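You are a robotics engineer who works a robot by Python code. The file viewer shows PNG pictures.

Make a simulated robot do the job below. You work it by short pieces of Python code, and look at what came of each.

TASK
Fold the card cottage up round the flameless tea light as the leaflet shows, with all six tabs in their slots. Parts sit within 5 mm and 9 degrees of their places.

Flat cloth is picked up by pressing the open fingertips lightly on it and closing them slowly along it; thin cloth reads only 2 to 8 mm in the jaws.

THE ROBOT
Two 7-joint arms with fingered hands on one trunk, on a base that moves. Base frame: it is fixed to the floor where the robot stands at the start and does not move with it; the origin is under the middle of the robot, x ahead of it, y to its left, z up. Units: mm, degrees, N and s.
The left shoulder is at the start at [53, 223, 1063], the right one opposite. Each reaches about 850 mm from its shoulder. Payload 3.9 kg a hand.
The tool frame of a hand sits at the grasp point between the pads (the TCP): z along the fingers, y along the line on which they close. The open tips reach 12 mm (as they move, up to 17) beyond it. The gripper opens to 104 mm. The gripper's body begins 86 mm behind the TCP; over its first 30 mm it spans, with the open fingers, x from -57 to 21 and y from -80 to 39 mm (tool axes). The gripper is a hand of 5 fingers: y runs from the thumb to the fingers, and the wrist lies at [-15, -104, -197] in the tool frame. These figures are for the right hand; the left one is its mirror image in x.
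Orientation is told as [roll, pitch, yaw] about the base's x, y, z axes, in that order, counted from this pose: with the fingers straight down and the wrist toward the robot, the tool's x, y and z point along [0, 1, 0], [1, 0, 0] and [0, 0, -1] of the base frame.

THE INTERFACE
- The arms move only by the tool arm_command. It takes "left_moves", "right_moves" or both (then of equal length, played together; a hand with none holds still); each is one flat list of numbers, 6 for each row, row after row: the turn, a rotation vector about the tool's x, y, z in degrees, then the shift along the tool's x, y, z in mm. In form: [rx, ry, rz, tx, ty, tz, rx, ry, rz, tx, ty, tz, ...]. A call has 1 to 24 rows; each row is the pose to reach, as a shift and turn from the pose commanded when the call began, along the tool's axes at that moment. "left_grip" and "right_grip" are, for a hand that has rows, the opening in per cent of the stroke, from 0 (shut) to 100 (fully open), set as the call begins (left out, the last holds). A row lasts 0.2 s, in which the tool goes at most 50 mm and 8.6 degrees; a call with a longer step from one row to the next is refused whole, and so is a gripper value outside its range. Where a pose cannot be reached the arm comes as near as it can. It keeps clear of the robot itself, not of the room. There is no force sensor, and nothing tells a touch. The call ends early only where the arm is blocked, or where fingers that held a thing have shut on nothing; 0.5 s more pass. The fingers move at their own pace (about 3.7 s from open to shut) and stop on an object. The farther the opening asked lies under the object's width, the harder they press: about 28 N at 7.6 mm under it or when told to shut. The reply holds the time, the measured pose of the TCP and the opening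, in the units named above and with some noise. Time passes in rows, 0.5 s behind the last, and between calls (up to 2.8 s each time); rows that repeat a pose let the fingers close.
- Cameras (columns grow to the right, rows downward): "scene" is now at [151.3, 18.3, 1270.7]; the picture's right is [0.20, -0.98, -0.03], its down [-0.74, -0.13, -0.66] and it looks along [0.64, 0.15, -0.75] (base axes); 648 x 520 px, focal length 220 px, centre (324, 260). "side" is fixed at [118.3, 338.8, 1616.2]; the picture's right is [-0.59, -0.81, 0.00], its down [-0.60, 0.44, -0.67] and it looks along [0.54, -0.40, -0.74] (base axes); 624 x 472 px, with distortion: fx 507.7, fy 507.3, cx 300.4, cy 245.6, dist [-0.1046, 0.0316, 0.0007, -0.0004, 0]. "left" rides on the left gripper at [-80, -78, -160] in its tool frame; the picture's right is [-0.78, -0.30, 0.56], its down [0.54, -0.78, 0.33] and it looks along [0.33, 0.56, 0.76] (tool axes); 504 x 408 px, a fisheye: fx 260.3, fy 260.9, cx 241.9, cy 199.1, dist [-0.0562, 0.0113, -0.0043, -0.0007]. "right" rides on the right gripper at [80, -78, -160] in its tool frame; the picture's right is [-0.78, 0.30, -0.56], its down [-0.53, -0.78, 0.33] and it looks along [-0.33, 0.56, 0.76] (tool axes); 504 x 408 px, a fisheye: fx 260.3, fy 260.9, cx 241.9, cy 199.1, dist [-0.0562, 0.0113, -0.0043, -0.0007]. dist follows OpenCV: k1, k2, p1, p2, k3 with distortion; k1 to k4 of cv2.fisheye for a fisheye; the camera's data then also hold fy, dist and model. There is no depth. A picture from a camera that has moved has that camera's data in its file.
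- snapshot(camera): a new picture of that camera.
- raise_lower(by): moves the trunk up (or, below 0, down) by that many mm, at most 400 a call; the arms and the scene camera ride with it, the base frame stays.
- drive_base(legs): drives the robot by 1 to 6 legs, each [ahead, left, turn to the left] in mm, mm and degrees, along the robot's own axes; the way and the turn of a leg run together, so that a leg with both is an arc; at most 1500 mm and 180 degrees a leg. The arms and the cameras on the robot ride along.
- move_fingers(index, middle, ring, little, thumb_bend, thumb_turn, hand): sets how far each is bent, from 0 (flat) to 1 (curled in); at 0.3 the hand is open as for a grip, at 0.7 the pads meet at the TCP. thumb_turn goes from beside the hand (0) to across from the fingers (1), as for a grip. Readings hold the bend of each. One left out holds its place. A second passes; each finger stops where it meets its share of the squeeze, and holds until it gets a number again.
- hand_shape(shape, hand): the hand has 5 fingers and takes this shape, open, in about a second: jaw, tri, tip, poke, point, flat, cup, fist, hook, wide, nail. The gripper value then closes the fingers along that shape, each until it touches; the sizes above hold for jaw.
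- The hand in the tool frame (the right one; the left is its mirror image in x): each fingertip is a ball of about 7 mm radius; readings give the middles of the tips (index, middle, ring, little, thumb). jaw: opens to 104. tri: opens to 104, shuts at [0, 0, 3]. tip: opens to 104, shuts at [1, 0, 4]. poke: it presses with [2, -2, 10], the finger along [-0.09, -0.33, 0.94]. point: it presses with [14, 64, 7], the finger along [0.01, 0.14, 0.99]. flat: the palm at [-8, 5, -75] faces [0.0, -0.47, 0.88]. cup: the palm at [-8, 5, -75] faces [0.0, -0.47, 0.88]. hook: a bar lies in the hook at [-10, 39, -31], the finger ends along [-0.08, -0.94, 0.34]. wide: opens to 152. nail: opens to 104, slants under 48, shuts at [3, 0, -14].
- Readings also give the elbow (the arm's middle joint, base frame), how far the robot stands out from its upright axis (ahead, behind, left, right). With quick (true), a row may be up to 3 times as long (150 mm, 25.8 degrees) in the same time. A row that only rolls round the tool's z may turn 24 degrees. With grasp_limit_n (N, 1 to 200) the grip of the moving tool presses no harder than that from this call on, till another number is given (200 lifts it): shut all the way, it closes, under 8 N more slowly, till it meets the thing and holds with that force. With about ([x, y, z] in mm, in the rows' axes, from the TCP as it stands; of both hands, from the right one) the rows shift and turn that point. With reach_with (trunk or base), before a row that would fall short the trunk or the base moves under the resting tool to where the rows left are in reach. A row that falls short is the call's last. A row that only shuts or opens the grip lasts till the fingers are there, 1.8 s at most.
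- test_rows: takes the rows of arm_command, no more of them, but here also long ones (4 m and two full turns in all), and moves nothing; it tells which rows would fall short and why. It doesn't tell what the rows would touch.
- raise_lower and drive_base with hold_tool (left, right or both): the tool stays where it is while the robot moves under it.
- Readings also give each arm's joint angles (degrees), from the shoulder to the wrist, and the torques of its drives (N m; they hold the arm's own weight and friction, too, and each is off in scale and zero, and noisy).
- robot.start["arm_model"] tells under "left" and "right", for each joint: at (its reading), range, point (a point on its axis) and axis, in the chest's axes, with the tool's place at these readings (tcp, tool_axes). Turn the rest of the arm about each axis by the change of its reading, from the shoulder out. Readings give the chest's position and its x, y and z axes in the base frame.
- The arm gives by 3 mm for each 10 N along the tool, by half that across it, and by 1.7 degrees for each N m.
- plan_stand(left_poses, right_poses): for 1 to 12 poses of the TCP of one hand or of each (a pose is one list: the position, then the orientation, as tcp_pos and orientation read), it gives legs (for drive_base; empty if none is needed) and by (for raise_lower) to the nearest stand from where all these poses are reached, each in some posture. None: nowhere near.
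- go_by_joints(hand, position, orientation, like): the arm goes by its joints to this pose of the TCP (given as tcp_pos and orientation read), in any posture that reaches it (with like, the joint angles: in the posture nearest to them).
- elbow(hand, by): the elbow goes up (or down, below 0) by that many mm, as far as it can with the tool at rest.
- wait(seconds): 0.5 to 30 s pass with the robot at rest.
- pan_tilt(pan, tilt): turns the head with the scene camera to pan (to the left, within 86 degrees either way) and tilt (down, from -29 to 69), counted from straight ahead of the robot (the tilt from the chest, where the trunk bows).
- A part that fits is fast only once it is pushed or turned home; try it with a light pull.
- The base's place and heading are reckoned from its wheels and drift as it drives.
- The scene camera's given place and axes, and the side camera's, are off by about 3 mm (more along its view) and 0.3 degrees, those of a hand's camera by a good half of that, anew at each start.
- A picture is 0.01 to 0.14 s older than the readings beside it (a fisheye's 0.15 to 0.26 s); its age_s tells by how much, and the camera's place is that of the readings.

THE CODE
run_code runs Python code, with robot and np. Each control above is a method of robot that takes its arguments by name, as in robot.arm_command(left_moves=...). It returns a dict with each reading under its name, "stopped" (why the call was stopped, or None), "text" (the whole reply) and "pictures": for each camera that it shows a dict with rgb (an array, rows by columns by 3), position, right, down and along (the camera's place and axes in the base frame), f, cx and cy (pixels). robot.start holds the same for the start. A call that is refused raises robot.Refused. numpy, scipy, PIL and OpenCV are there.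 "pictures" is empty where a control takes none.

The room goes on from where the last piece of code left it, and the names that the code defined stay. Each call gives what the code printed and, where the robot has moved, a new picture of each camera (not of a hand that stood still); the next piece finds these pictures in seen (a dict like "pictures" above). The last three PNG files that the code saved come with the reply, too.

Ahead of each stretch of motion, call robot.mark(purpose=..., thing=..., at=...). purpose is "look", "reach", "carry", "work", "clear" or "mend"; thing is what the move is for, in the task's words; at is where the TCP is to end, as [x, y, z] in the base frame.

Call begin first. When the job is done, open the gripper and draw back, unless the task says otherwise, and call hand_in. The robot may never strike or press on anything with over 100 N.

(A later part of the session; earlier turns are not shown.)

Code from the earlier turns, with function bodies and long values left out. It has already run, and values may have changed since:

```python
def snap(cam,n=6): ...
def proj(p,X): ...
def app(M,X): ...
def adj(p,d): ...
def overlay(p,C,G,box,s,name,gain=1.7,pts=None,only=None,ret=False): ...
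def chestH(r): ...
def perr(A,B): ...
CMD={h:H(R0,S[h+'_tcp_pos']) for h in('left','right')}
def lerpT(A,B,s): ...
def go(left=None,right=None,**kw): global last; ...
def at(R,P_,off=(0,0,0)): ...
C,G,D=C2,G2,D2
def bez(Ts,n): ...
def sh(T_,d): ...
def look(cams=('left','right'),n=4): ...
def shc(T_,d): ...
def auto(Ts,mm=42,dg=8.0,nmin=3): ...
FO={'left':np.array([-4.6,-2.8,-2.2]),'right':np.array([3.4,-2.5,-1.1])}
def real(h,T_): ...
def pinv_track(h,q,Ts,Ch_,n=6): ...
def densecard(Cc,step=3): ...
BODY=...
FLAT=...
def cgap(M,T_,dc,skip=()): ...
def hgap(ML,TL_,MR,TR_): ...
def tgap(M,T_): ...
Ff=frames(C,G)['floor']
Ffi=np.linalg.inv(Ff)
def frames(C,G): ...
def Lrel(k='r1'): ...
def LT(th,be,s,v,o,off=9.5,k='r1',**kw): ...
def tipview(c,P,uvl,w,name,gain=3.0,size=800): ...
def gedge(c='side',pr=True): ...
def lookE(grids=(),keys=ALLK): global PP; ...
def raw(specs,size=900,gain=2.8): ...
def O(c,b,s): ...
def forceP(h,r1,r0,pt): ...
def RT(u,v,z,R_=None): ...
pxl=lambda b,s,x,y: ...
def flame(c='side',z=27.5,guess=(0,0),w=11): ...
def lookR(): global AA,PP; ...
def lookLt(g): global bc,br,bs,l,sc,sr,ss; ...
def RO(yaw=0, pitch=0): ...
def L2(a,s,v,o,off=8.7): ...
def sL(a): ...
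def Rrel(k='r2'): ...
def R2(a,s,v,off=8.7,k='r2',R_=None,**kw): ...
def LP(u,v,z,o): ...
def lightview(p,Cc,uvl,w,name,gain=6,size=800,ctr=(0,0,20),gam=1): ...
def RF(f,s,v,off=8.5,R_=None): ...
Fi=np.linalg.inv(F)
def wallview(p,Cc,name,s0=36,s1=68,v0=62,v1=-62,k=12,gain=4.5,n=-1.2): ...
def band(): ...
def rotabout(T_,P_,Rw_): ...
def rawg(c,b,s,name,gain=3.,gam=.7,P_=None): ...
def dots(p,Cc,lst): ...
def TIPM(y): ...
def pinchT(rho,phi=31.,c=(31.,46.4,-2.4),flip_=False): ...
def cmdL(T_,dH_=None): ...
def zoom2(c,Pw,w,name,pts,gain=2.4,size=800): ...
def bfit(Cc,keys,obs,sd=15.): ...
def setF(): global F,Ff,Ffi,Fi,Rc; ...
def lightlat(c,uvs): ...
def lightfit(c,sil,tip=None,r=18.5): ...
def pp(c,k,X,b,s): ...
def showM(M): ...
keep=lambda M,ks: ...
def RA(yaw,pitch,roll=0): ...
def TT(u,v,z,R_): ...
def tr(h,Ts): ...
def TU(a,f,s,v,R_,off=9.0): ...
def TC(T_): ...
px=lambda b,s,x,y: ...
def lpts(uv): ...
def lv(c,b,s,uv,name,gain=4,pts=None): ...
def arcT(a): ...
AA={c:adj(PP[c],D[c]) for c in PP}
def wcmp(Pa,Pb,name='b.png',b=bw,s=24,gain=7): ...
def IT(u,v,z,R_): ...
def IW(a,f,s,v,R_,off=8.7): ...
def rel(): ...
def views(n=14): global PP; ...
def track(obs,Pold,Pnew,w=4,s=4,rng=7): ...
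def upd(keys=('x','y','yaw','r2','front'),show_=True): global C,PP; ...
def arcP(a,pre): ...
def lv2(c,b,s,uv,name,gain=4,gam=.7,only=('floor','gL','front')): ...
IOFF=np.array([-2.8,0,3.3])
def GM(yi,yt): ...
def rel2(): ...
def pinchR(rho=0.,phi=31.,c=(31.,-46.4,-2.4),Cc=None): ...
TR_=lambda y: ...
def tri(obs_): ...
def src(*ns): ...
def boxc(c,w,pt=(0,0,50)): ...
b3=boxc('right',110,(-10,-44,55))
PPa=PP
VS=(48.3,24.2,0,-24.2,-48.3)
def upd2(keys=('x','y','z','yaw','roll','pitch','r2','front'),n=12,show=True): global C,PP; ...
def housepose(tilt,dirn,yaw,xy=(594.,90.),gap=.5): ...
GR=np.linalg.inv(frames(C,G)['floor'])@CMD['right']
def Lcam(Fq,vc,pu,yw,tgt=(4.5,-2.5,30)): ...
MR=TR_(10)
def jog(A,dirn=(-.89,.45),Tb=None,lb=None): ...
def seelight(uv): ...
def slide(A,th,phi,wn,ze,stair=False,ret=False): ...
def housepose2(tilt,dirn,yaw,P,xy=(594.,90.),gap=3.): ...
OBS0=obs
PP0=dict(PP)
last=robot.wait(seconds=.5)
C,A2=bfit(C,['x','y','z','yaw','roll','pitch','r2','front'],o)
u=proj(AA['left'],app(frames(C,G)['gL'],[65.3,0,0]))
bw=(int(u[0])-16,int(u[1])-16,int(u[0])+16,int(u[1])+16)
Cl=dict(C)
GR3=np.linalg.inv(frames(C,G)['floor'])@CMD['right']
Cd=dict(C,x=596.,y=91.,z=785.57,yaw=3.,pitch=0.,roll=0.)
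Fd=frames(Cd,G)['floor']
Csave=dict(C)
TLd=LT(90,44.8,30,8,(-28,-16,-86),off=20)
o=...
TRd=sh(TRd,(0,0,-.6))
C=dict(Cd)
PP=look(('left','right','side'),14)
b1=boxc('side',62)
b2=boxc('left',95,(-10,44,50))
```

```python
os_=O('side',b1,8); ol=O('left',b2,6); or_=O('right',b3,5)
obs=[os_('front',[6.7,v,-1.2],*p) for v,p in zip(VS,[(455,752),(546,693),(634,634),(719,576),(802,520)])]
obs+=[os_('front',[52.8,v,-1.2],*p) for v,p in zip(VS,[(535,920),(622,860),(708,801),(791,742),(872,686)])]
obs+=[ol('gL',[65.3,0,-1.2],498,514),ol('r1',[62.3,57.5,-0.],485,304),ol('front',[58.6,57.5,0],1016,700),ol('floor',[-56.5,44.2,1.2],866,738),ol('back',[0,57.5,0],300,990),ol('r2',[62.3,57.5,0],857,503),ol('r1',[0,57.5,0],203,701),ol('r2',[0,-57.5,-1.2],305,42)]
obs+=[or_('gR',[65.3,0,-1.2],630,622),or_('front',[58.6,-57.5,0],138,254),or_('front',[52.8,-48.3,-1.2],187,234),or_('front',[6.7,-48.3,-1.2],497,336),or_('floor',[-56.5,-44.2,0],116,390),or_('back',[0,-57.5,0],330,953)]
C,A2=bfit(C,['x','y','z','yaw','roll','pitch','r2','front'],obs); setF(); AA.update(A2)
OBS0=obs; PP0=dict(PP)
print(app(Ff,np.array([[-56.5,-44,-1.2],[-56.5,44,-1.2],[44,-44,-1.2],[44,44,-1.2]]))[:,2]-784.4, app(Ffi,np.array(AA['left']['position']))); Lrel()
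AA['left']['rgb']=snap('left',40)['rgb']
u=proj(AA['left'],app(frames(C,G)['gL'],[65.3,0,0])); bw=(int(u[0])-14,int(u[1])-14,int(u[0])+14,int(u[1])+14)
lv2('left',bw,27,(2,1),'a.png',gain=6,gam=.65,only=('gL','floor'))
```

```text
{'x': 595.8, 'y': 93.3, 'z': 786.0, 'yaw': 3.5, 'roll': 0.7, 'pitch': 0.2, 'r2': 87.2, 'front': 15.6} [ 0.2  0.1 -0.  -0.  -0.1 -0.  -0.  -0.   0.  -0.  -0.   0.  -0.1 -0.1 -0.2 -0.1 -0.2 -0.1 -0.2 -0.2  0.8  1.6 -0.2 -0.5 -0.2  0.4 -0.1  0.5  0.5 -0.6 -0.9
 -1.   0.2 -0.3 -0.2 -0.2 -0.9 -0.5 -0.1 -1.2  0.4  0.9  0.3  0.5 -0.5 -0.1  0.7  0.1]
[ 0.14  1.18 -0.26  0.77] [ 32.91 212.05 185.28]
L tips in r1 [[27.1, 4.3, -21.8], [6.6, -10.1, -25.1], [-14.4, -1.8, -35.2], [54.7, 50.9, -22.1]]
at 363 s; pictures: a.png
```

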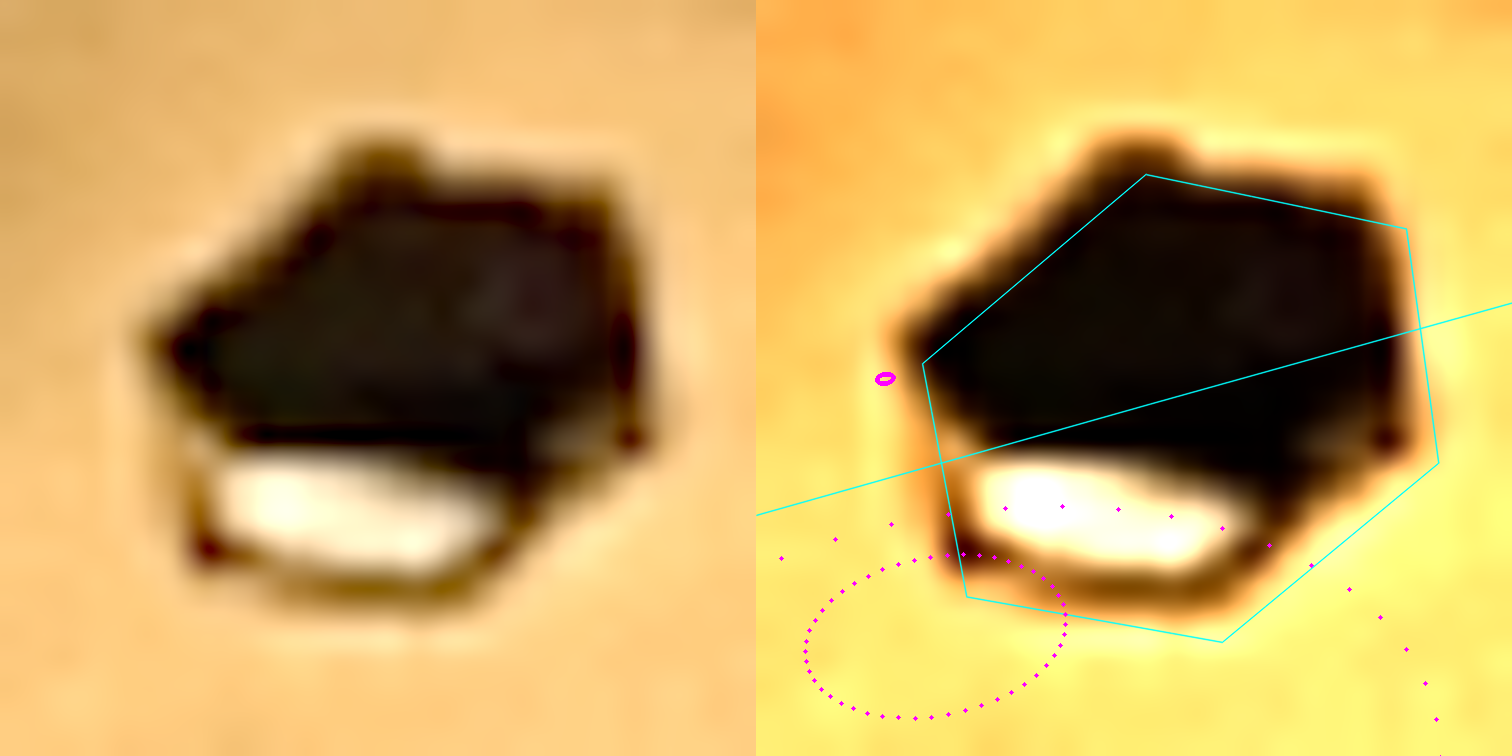

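```python
Cq=dict(C,roll=0.,pitch=0.,z=785.57); dc=densecard(Cq); Fr=frames(Cq,G); M1=np.linalg.inv(Fr['r1'])
tipsL=np.array(last['left_fingertips'])+FO['left']
for o in [(-28,-16,-86),(-28,-12,-80),(-32,-12,-82),(-34,-12,-83),(-36,-12,-84),(-34,-10,-82),(-38,-10,-84),(-32,-9,-80)]:
    T_=real('left',LT(90,44.8,30,8,o,off=7)); cam=app(Fi@T_,[-80,-78,-160])+[5,-4,-6]
    tg=np.array([2,0,29.]); w=tg+(cam-tg)*(44.2-tg[1])/(cam[1]-tg[1])
    print(o,cam.round(),'flame in window',(w[[0,2]]-[0,66]).round(1),app(M1@T_,tipsL[[0,1,4]])[:,2].round(1),cgap(FLAT,T_,dc,skip=('idx0',)),tr('left',[LT(90,44.8,30,8,o,off=7)])[:22])
```

```text
(-28, -16, -86) [ 23. 212. 179.] flame in window [ 6.3 -5.7] [ -9.3 -12.5  -9.9] (1.1, 'thumb0', 'r1') every row is in reach

(-28, -12, -80) [  2. 203. 193.] flame in window [ 2.  -1.2] [ -9.2 -12.6  -9. ] (0.2, 'thumb0', 'r1') every row is in reach

(-32, -12, -82) [ 20. 205. 193.] flame in window [ 5.8 -1.7] [ -9.6 -11.1 -12.8] (2.2, 'mid0', 'r1') every row is in reach

(-34, -12, -83) [ 28. 206. 192.] flame in window [ 7.7 -2. ] [ -9.7 -10.4 -14.6] (1.2, 'mid0', 'r1') every row is in reach

(-36, -12, -84) [ 37. 206. 191.] flame in window [ 9.6 -2.2] [ -9.9  -9.6 -16.5] (0.3, 'mid0', 'r1') every row is in reach

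(-34, -10, -82) [ 25. 201. 199.] flame in window [7.1 0.3] [ -9.8 -10.2 -15.4] (1.1, 'mid0', 'r1') every row is in reach

(-38, -10, -84) [ 43. 202. 197.] flame in window [10.9 -0.3] [-10.1  -8.7 -19. ] (-0.8, 'mid0', 'r1') every row is in reach

(-32, -9, -80) [ 14. 198. 203.] flame in window [4.6 1.8] [ -9.6 -10.9 -13.6] (1.9, 'mid0', 'r1') every row is in reach
at 363 s; pictures: scene, side
```

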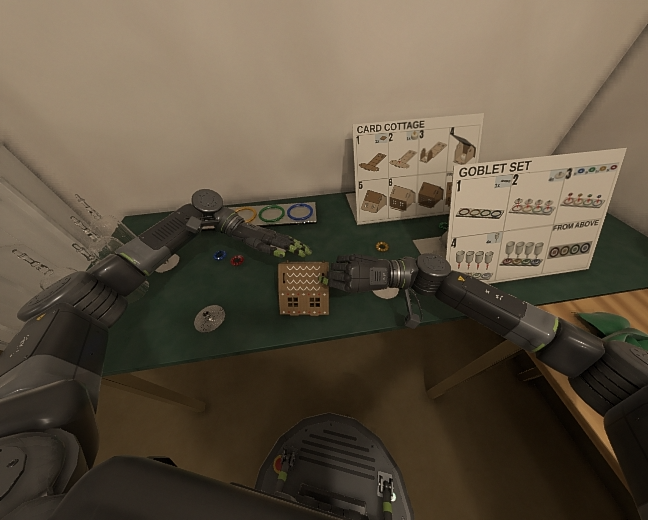

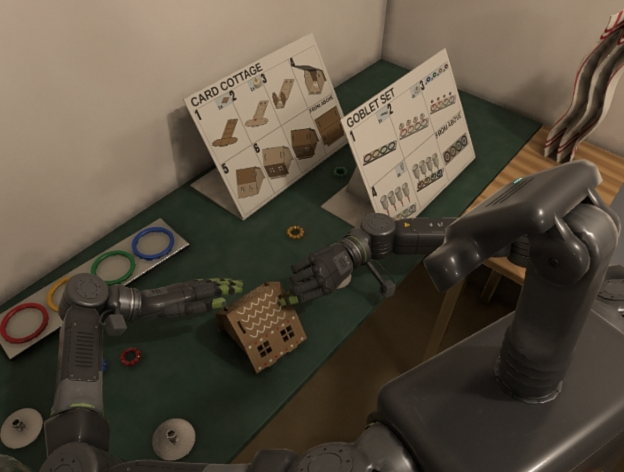

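```python
oL=(-30,-11,-79)
TL1=LT(90,44.8,30,8,oL,off=16)
robot.mark(purpose='reach',thing='back roof of the card cottage',at=TL1[:3,3].round().tolist())
go(left=bez([CMD['left'],TL1],4))
PP=look(('left','right','side'),14); PP['left']=snap('left',50)
AA['left']=adj(PP['left'],D['left']); b2=boxc('left',95,(-10,44,50)); print(b2)
rawg('left',b2,6,'b.png',gain=2.8,gam=.7)
```

```text
t 364.2 stopped None
left tcp [609.0, 188.6, 830.3] [-30.1, -11.2, -75.2] err [-2.09 -2.07  3.31 -0.22  0.04  0.26] open 0.2
   q [64.7, 57.7, -56.2, 83.7, 127.0, -80.1, -44.2] tau [15.27, 5.38, 6.45, 2.0, 1.08, 0.17, -0.09]
   bend [0.0, 0.0, 0.0, 0.0, 0.7, 0.0] tips [[-10.9, 95.7, -25.4], [10.8, 106.8, -18.6], [33.1, 97.9, -24.4], [54.6, 74.8, -36.5], [-40.8, 55.9, -46.8]]
right tcp [578.1, 42.0, 868.2] [-58.7, -37.4, 136.6] err [ 2.    0.16  1.77  0.31  0.11 -0.25] open 1.8
   q [66.3, 32.8, -75.4, 95.0, -22.1, 41.8, 42.3] tau [11.54, -0.41, 5.96, 2.39, 0.42, 0.25, 0.15]
   bend [0.67, 1.0, 1.0, 1.0, 0.69, 1.0] tips [[1.5, 10.6, 3.8], [-8.6, -2.3, -58.6], [-25.1, -3.6, -65.3], [-37.1, -5.1, -70.1], [-0.3, -8.6, 3.6]]
(181, 93, 371, 283)
at 364 s; pictures: scene, left, side, b.png
```

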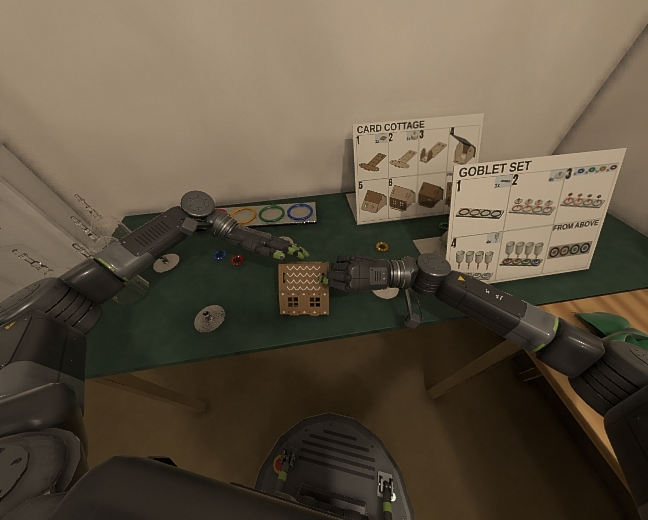

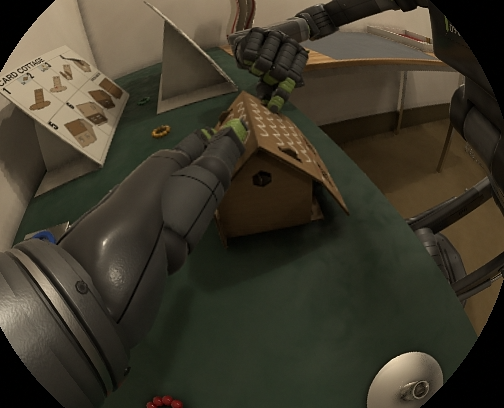

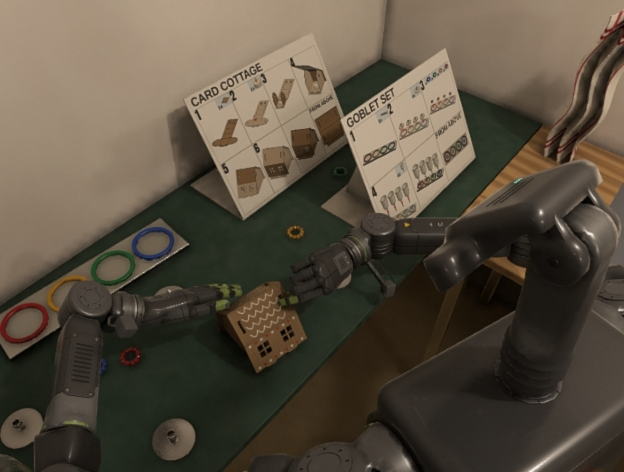

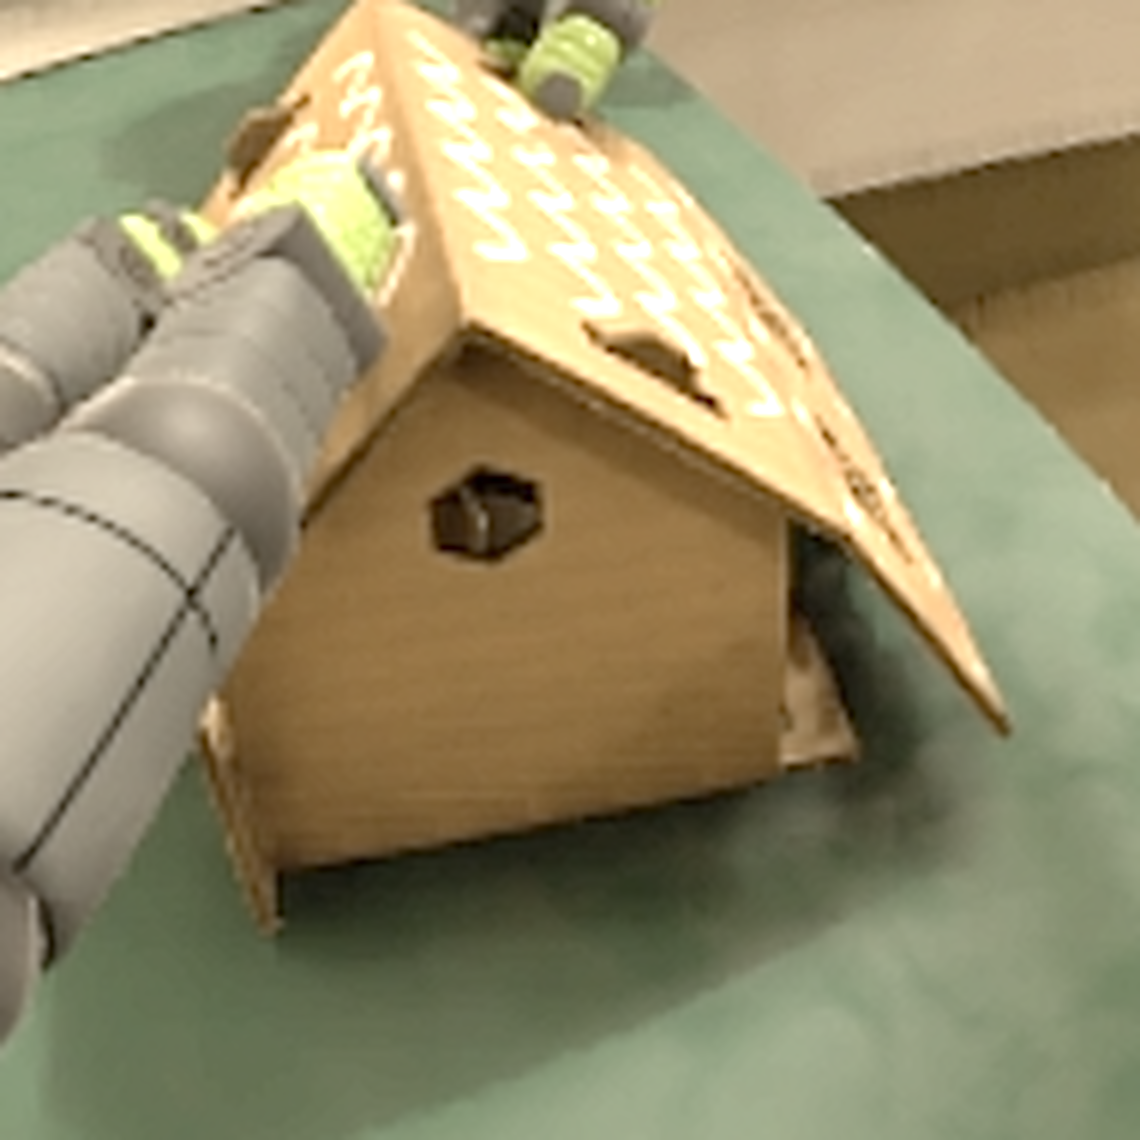

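```python
ol=O('left',b2,6)
obs=[o for o in OBS0 if o[0]!='left']+[ol('gL',[66.3,0,-1.2],486,513),ol('r1',[62.3,57.5,-0.],468,326),ol('front',[58.6,57.5,0],1008,733),ol('floor',[-56.5,44.2,1.2],858,751),ol('back',[0,57.5,0],270,935),ol('r2',[62.3,57.5,0],845,543),ol('r1',[0,57.5,0],185,666),ol('gL',[0,42.6,-1.2],779,772)]
C,A2=bfit(C,['x','y','z','yaw','roll','pitch','r2','front'],obs); setF(); AA.update(A2)
OBS0=[o for o in obs if not(o[0]=='left' and o[1]=='r1' and o[2][0]==0)]; PP0=dict(PP)
print(app(Ffi,np.array(AA['left']['position']))); Lrel()
u=proj(AA['left'],app(frames(C,G)['gL'],[65.3,0,0])); bw=(int(u[0])-14,int(u[1])-14,int(u[0])+14,int(u[1])+14)
lv2('left',bw,27,(2,0),'a.png',gain=6,gam=.65,only=('gL','floor'))
```

```text
{'x': 595.6, 'y': 94.1, 'z': 785.8, 'yaw': 4.1, 'roll': 1.2, 'pitch': 0.5, 'r2': 87.4, 'front': 15.1} [ 0.4  0.   0.1 -0.1 -0.1 -0.1 -0.1 -0.1 -0.1 -0.1  0.2  0.1  0.   0.  -0.1 -0.1 -0.2 -0.  -0.3 -0.2 -0.7 -0.3 -0.2 -1.2  0.4  0.8  0.4  1.  -0.5 -0.2  0.5
 -0.3  0.8  0.7  0.2  0.1 -0.3  0.6 -0.3 -0.1  0.4 -1.1 -0.3 -1.3 -0.6  0.3  0.1  0.7]
[ 10.47 206.64 200.36]
L tips in r1 [[29.1, 8.1, -18.7], [6.7, -3.3, -21.6], [-13.4, 8.0, -30.6], [62.5, 50.8, -19.1]]
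at 364 s; pictures: a.png
```

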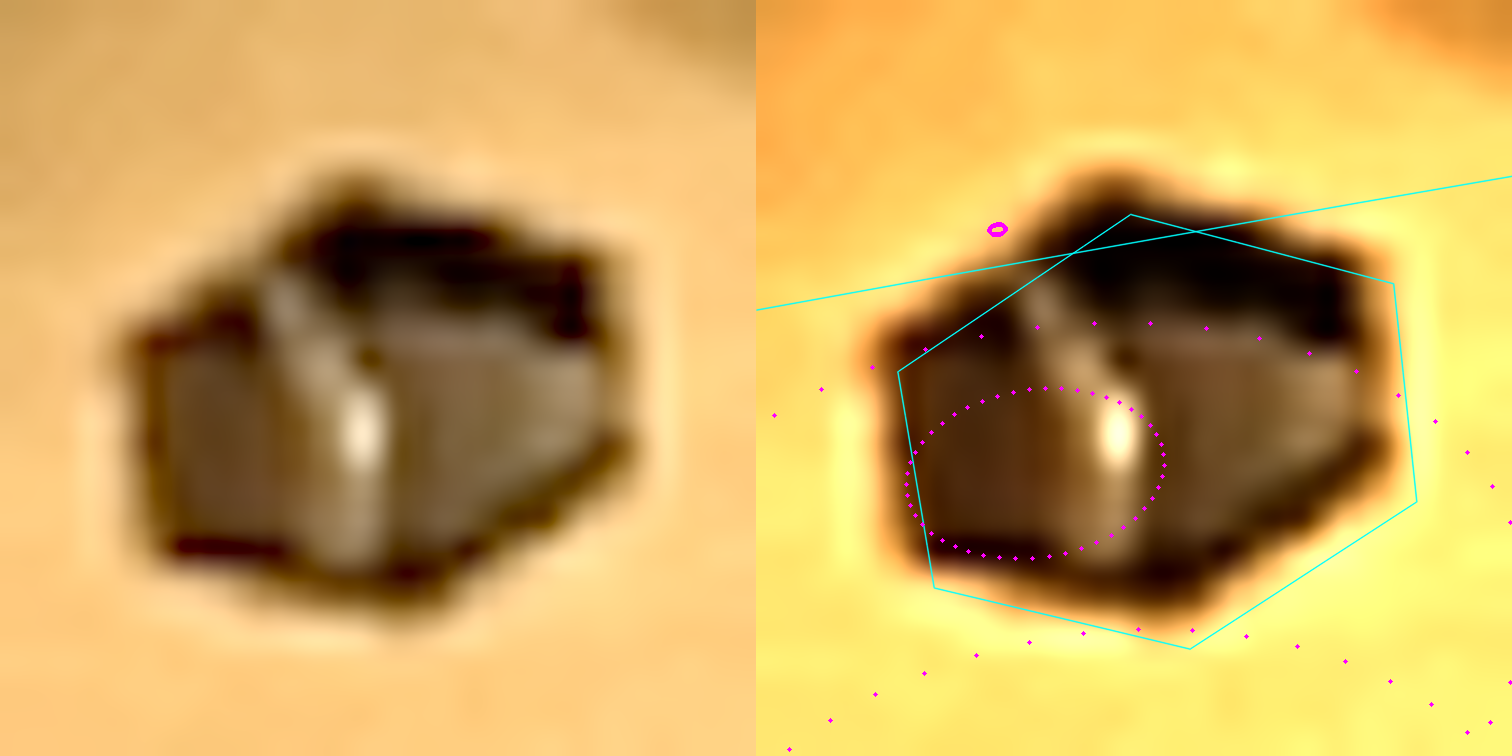

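```python
PLref=dict(PP['left']); bwref=bw
robot.mark(purpose='clear',thing='card cottage',at=CMD['right'][:3,3].round().tolist())
go(right=[CMD['right']]*5,right_grip=22)
upd2(show=False); rawg('side',b1,8,'a.png',gain=1.7,gam=.8); rawg('left',b2,6,'b.png',gain=2.8,gam=.7); rawg('right',b3,5,'c.png',gain=3,gam=.7); rel2()
```

```text
t 366.3 stopped None
left tcp [609.2, 188.4, 830.4] [-30.1, -11.2, -75.3] err [-1.89 -2.27  3.41 -0.22  0.04  0.16] open 0.2
   q [64.8, 57.7, -56.2, 83.7, 127.1, -80.2, -44.3] tau [14.75, 5.72, 6.39, 2.04, 1.1, 0.16, -0.14]
   bend [0.0, 0.0, 0.0, 0.0, 0.7, 0.0] tips [[-10.9, 95.7, -25.4], [10.8, 106.8, -18.6], [33.1, 97.9, -24.4], [54.6, 74.8, -36.5], [-40.8, 55.9, -46.8]]
right tcp [578.1, 42.0, 868.3] [-58.7, -37.4, 136.6] err [ 2.    0.16  1.87  0.31  0.11 -0.25] open 25.1
   q [66.3, 32.8, -75.4, 95.0, -22.0, 41.8, 42.3] tau [11.61, 0.29, 5.77, 2.42, 0.37, 0.26, 0.16]
   bend [0.6, 0.93, 0.95, 0.96, 0.6, 1.0] tips [[-0.5, 18.7, 4.5], [-7.6, -5.0, -48.3], [-25.0, -7.4, -56.5], [-36.5, -7.4, -62.6], [0.1, -19.3, 3.3]]
20 pts, max 1.4 {'x': 596.6, 'y': 91.8, 'z': 783.8, 'yaw': 3.1, 'roll': -0.3, 'pitch': 0.0, 'r2': 87.8, 'front': 15.1}
R idx/thumb in r2 [[30.7, -36.5, -16.2], [31.6, -59.2, 14.3]] by cmd [[31.1, -34.8, -16.7], [31.9, -57.6, 13.7]]
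L card [[35.7, 8.3, 92.4], [53.5, -2.5, 78.1], [11.9, 50.0, 117.5]]
L tips in r1 [[30.1, 7.9, -18.2], [7.4, -2.9, -20.7], [-12.4, 8.9, -29.6], [64.9, 49.5, -19.1]]
at 366 s; pictures: scene, right, side, a.png, b.png, c.png
```

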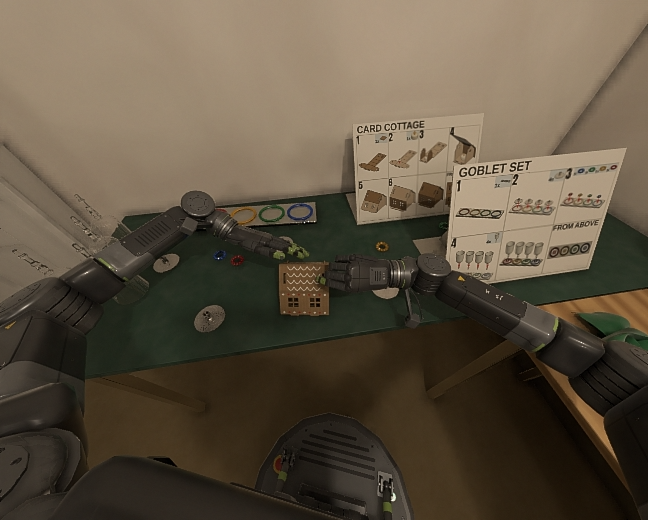

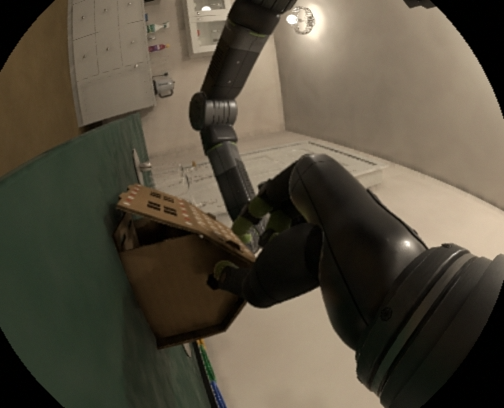

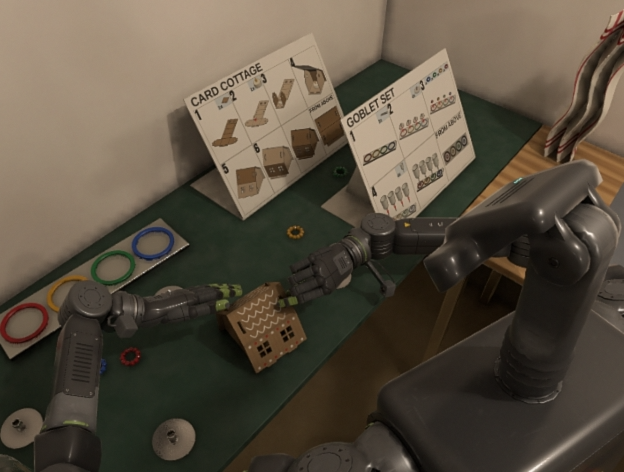

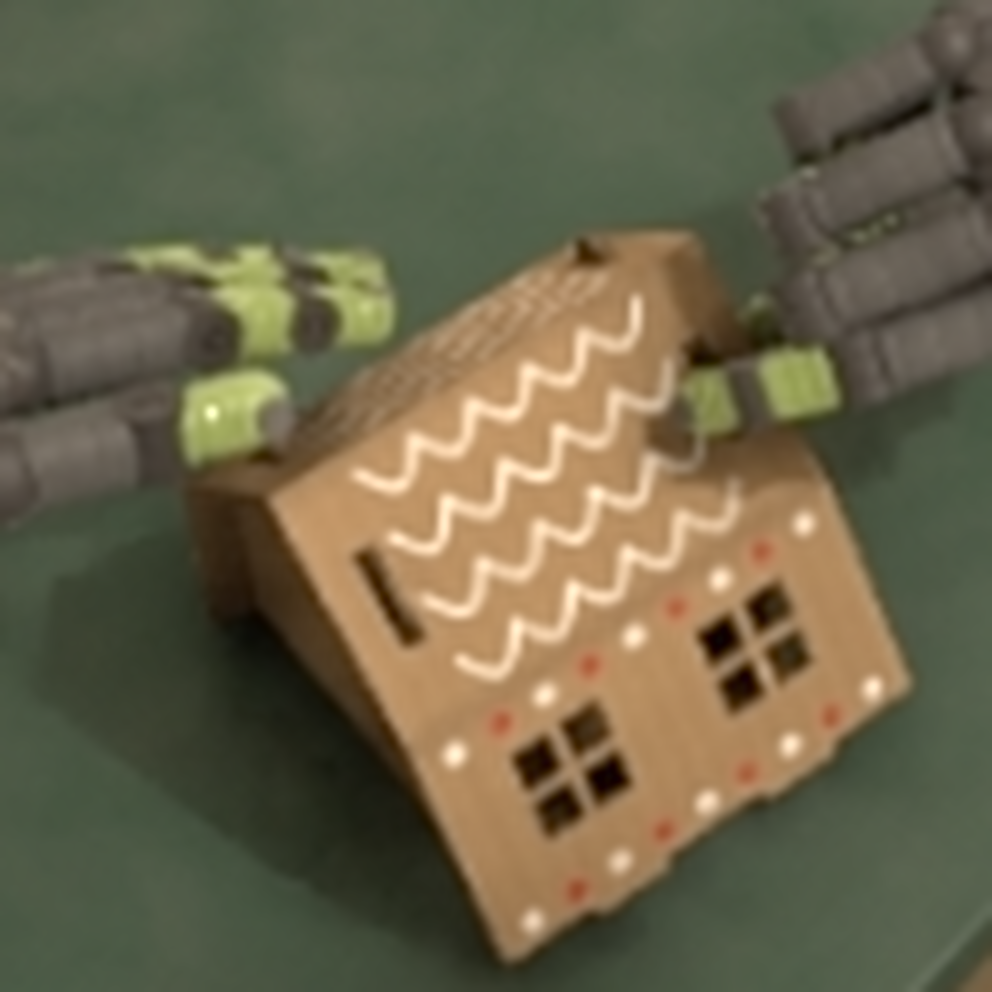

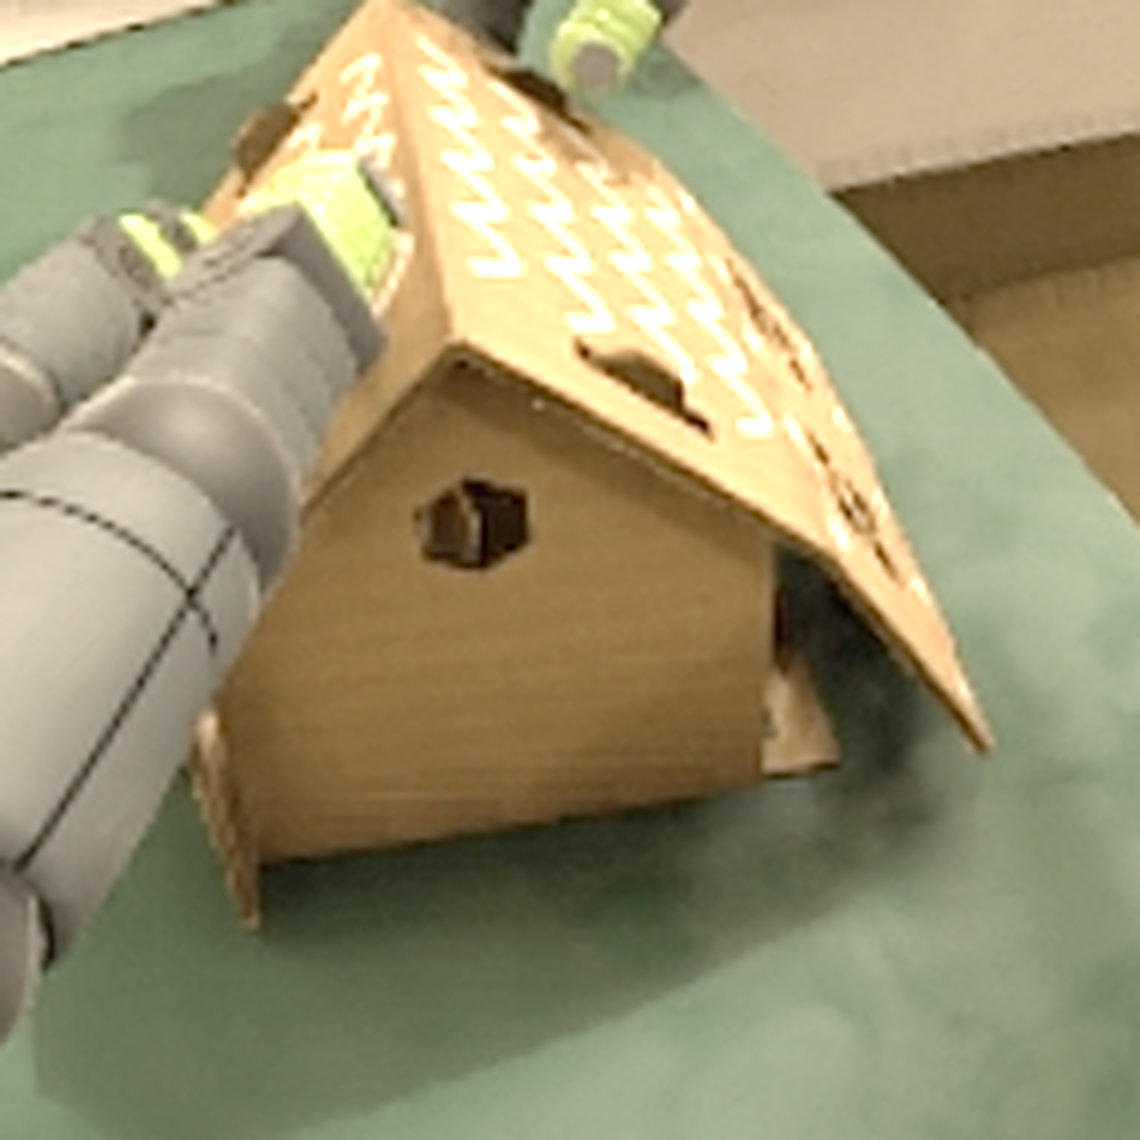

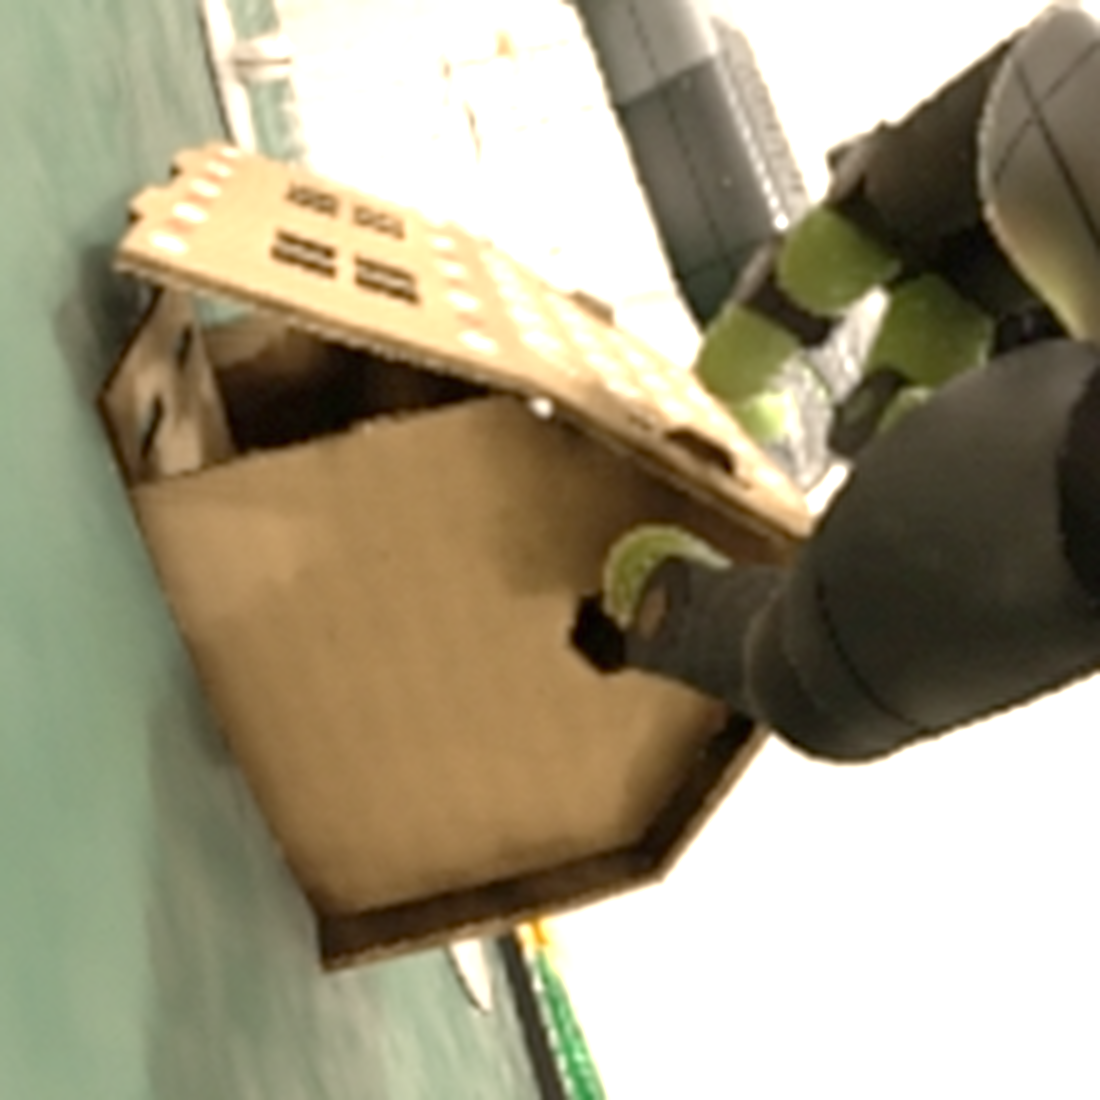

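```python
o=track(OBS0,PP0,PP); C.update(roll=0.,pitch=0.,z=785.57)
C,A2=bfit(C,['x','y','yaw','r2','front'],o); setF(); AA.update(A2)
OBS0=o; PP0=dict(PP)
ti=np.array([3.,51.,4.]); Rw=RA(11,22,0)
def IW2(a,f,s,v,R_,off=8.): return shc(at(R_,app(frames(dict(C,r2=a,front=f),G)['front'],[s,v,-off]),ti),-IOFF)
T0=CMD['right']; T1=shc(T0,(-6,-45,4)); Th=IW2(C['r2'],C['front'],47,6,Rw,off=24)
T2=shc(lerpT(T0,Th,.3),(-55,-50,30)); T3=shc(Th,(-30,-5,18))
pth=auto([T0,T1,T2,T3,Th],mm=30,dg=7); dc=densecard(C)
Ch_=chestH(last); qs=pinv_track('right',last['right_joint angles'],pth,Ch_)
for i,(T_,q) in enumerate(zip(pth,qs)):
    y_=min(51,19+2.9*(i+1)); M_=TR_(y_); Tr_=shc(T_,IOFF); cam=app(T_,[80,-78,-160])
    print(i,app(Fi@Tr_,[0,y_,4]).round(),cgap(M_,Tr_,dc),cgap(TR_(19),Tr_,dc)[0],cgap(TR_(51),Tr_,dc)[0],tgap(M_,Tr_),'cam',cam.round(),'edge',round(452+(90-cam[1])*.22),q.round())
print(tr('right',pth)); print(sorted({b[2] for b in BODY}))
```

```text
{'x': 594.8, 'y': 91.8, 'yaw': 2.9, 'r2': 89.8, 'front': 13.8} [ 0.3  0.3  0.1 -0.1 -0.1 -0.  -0.   0.   0.1  0.  -0.1  0.2 -0.1 -0.1 -0.4 -0.1 -0.1 -0.3 -0.3 -0.4  0.4 -1.7  0.5  0.5  0.6 -0.3 -2.9  3.   1.2 -2.1  0.5
 -0.8 -1.4  1.7  1.  -0.1  1.  -0.7 -1.5 -0.5  0.6  0.5]
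0 [-36. -40.  96.] (6.0, 'idx0', 'gR') 3.1 15.7 (21, 'cam1', 55, 'wrist0') cam [ 505. -144.  832.] edge 503 [ 66.  33. -76.  95. -22.  42.  42.]
1 [-41. -45.  99.] (10.1, 'idx0', 'gR') 5.9 23.3 (23, 'cam1', 56, 'wrist0') cam [ 501. -151.  834.] edge 505 [ 66.  35. -75.  97. -22.  42.  42.]
2 [-48. -51. 101.] (17.5, 'idx0', 'gR') 12.9 32.3 (25, 'cam1', 62, 'wrist0') cam [ 492. -158.  837.] edge 507 [ 66.  37. -76.  99. -23.  40.  42.]
3 [-58. -54. 103.] (26.6, 'idx0', 'gR') 20.3 41.2 (62, 'thumb0', 75, 'wrist0') cam [ 480. -163.  840.] edge 508 [ 66.  40. -76. 104. -24.  37.  43.]
4 [-69. -55. 103.] (34.7, 'thumb0', 'r2') 26.4 47.6 (62, 'thumb0', 96, 'wrist0') cam [ 463. -165.  843.] edge 508 [ 67.  43. -78. 109. -27.  31.  44.]
5 [-81. -52. 100.] (40.1, 'thumb0', 'r2') 31.1 50.6 (61, 'thumb0', 104, 'thumb0') cam [ 442. -162.  845.] edge 507 [ 69.  46. -82. 115. -31.  23.  45.]
6 [-92. -46.  95.] (43.9, 'thumb0', 'r2') 34.1 51.9 (59, 'thumb0', 109, 'thumb0') cam [ 420. -154.  846.] edge 506 [ 75.  47. -90. 122. -37.  11.  49.]
7 [-100.  -37.   88.] (46.3, 'thumb0', 'front') 35.7 52.1 (56, 'thumb0', 115, 'thumb0') cam [ 399. -142.  844.] edge 503 [  86.   46. -104.  128.  -40.   -4.   50.]
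8 [-105.  -26.   78.] (46.9, 'thumb0', 'front') 35.1 50.8 (52, 'thumb0', 122, 'thumb0') cam [ 382. -128.  839.] edge 500 [  95.   41. -116.  132.  -35.  -20.   46.]
9 [-107.  -16.   68.] (45.8, 'thumb0', 'front') 32.3 47.9 (48, 'thumb0', 127, 'thumb0') cam [ 368. -112.  833.] edge 497 [  98.   35. -122.  135.  -30.  -33.   40.]
10 [-105.   -6.   58.] (41.6, 'idx0', 'front') 27.8 41.6 (43, 'thumb0', 129, 'thumb0') cam [360. -99. 825.] edge 493 [  98.   30. -124.  135.  -27.  -43.   35.]
11 [-101.   -0.   49.] (33.7, 'idx0', 'front') 22.2 33.7 (39, 'thumb0', 131, 'thumb0') cam [357. -88. 818.] edge 491 [  97.   26. -125.  135.  -24.  -49.   33.]
12 [-97.   3.  43.] (26.4, 'idx0', 'front') 16.4 26.4 (35, 'thumb0', 132, 'thumb0') cam [358. -81. 812.] edge 490 [  97.   24. -125.  134.  -23.  -52.   31.]
13 [-92.   5.  39.] (20.5, 'idx0', 'front') 11.3 20.5 (32, 'thumb0', 131, 'thumb0') cam [360. -77. 808.] edge 489 [  96.   22. -125.  133.  -23.  -53.   31.]
14 [-89.   6.  36.] (16.8, 'idx0', 'front') 7.7 16.8 (29, 'idx0', 129, 'thumb0') cam [362. -76. 806.] edge 488 [  96.   22. -125.  133.  -23.  -53.   31.]
15 [-88.   6.  36.] (15.5, 'idx0', 'front') 6.4 15.5 (29, 'idx0', 129, 'thumb0') cam [364. -75. 805.] edge 488 [  96.   22. -125.  132.  -23.  -53.   31.]
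every row is in reach
right fingertips at the last pose, as now bent (base frame): [[518.0, 62.0, 819.0], [479.0, 29.0, 845.0], [479.0, 26.0, 864.0], [478.0, 25.0, 878.0], [526.0, 24.0, 819.0]]
['cam0', 'cam1', 'palmI0', 'palmI1', 'palmL0', 'palmM0', 'wrist0']
at 366 s; pictures: scene, side
```

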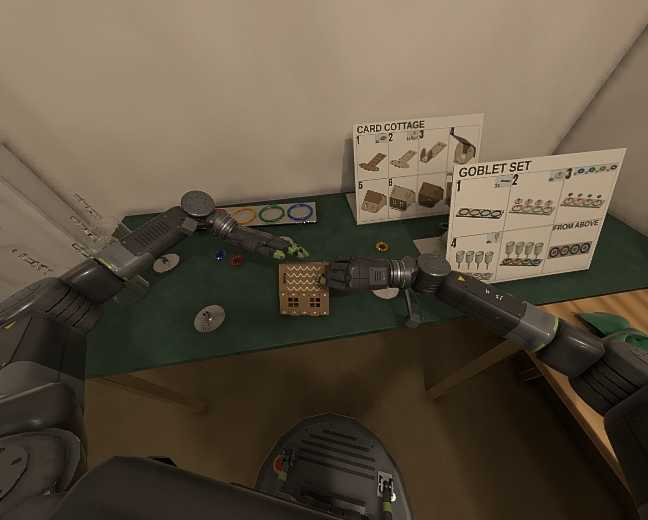

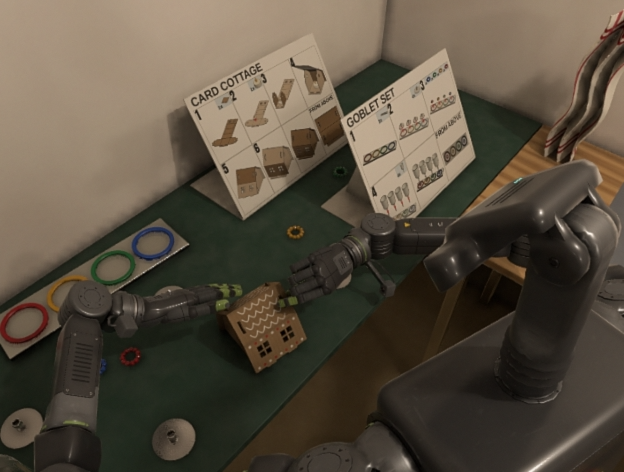

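```python
PP['right']=snap('right',60); PP['left']=snap('left',60)
bz=(105,175,265,360)
rawg('right',bz,8,'a.png',gain=3,gam=.7,P_=PPa); rawg('right',bz,8,'b.png',gain=3,gam=.7)
```

```text
at 366 s; pictures: a.png, b.png
```

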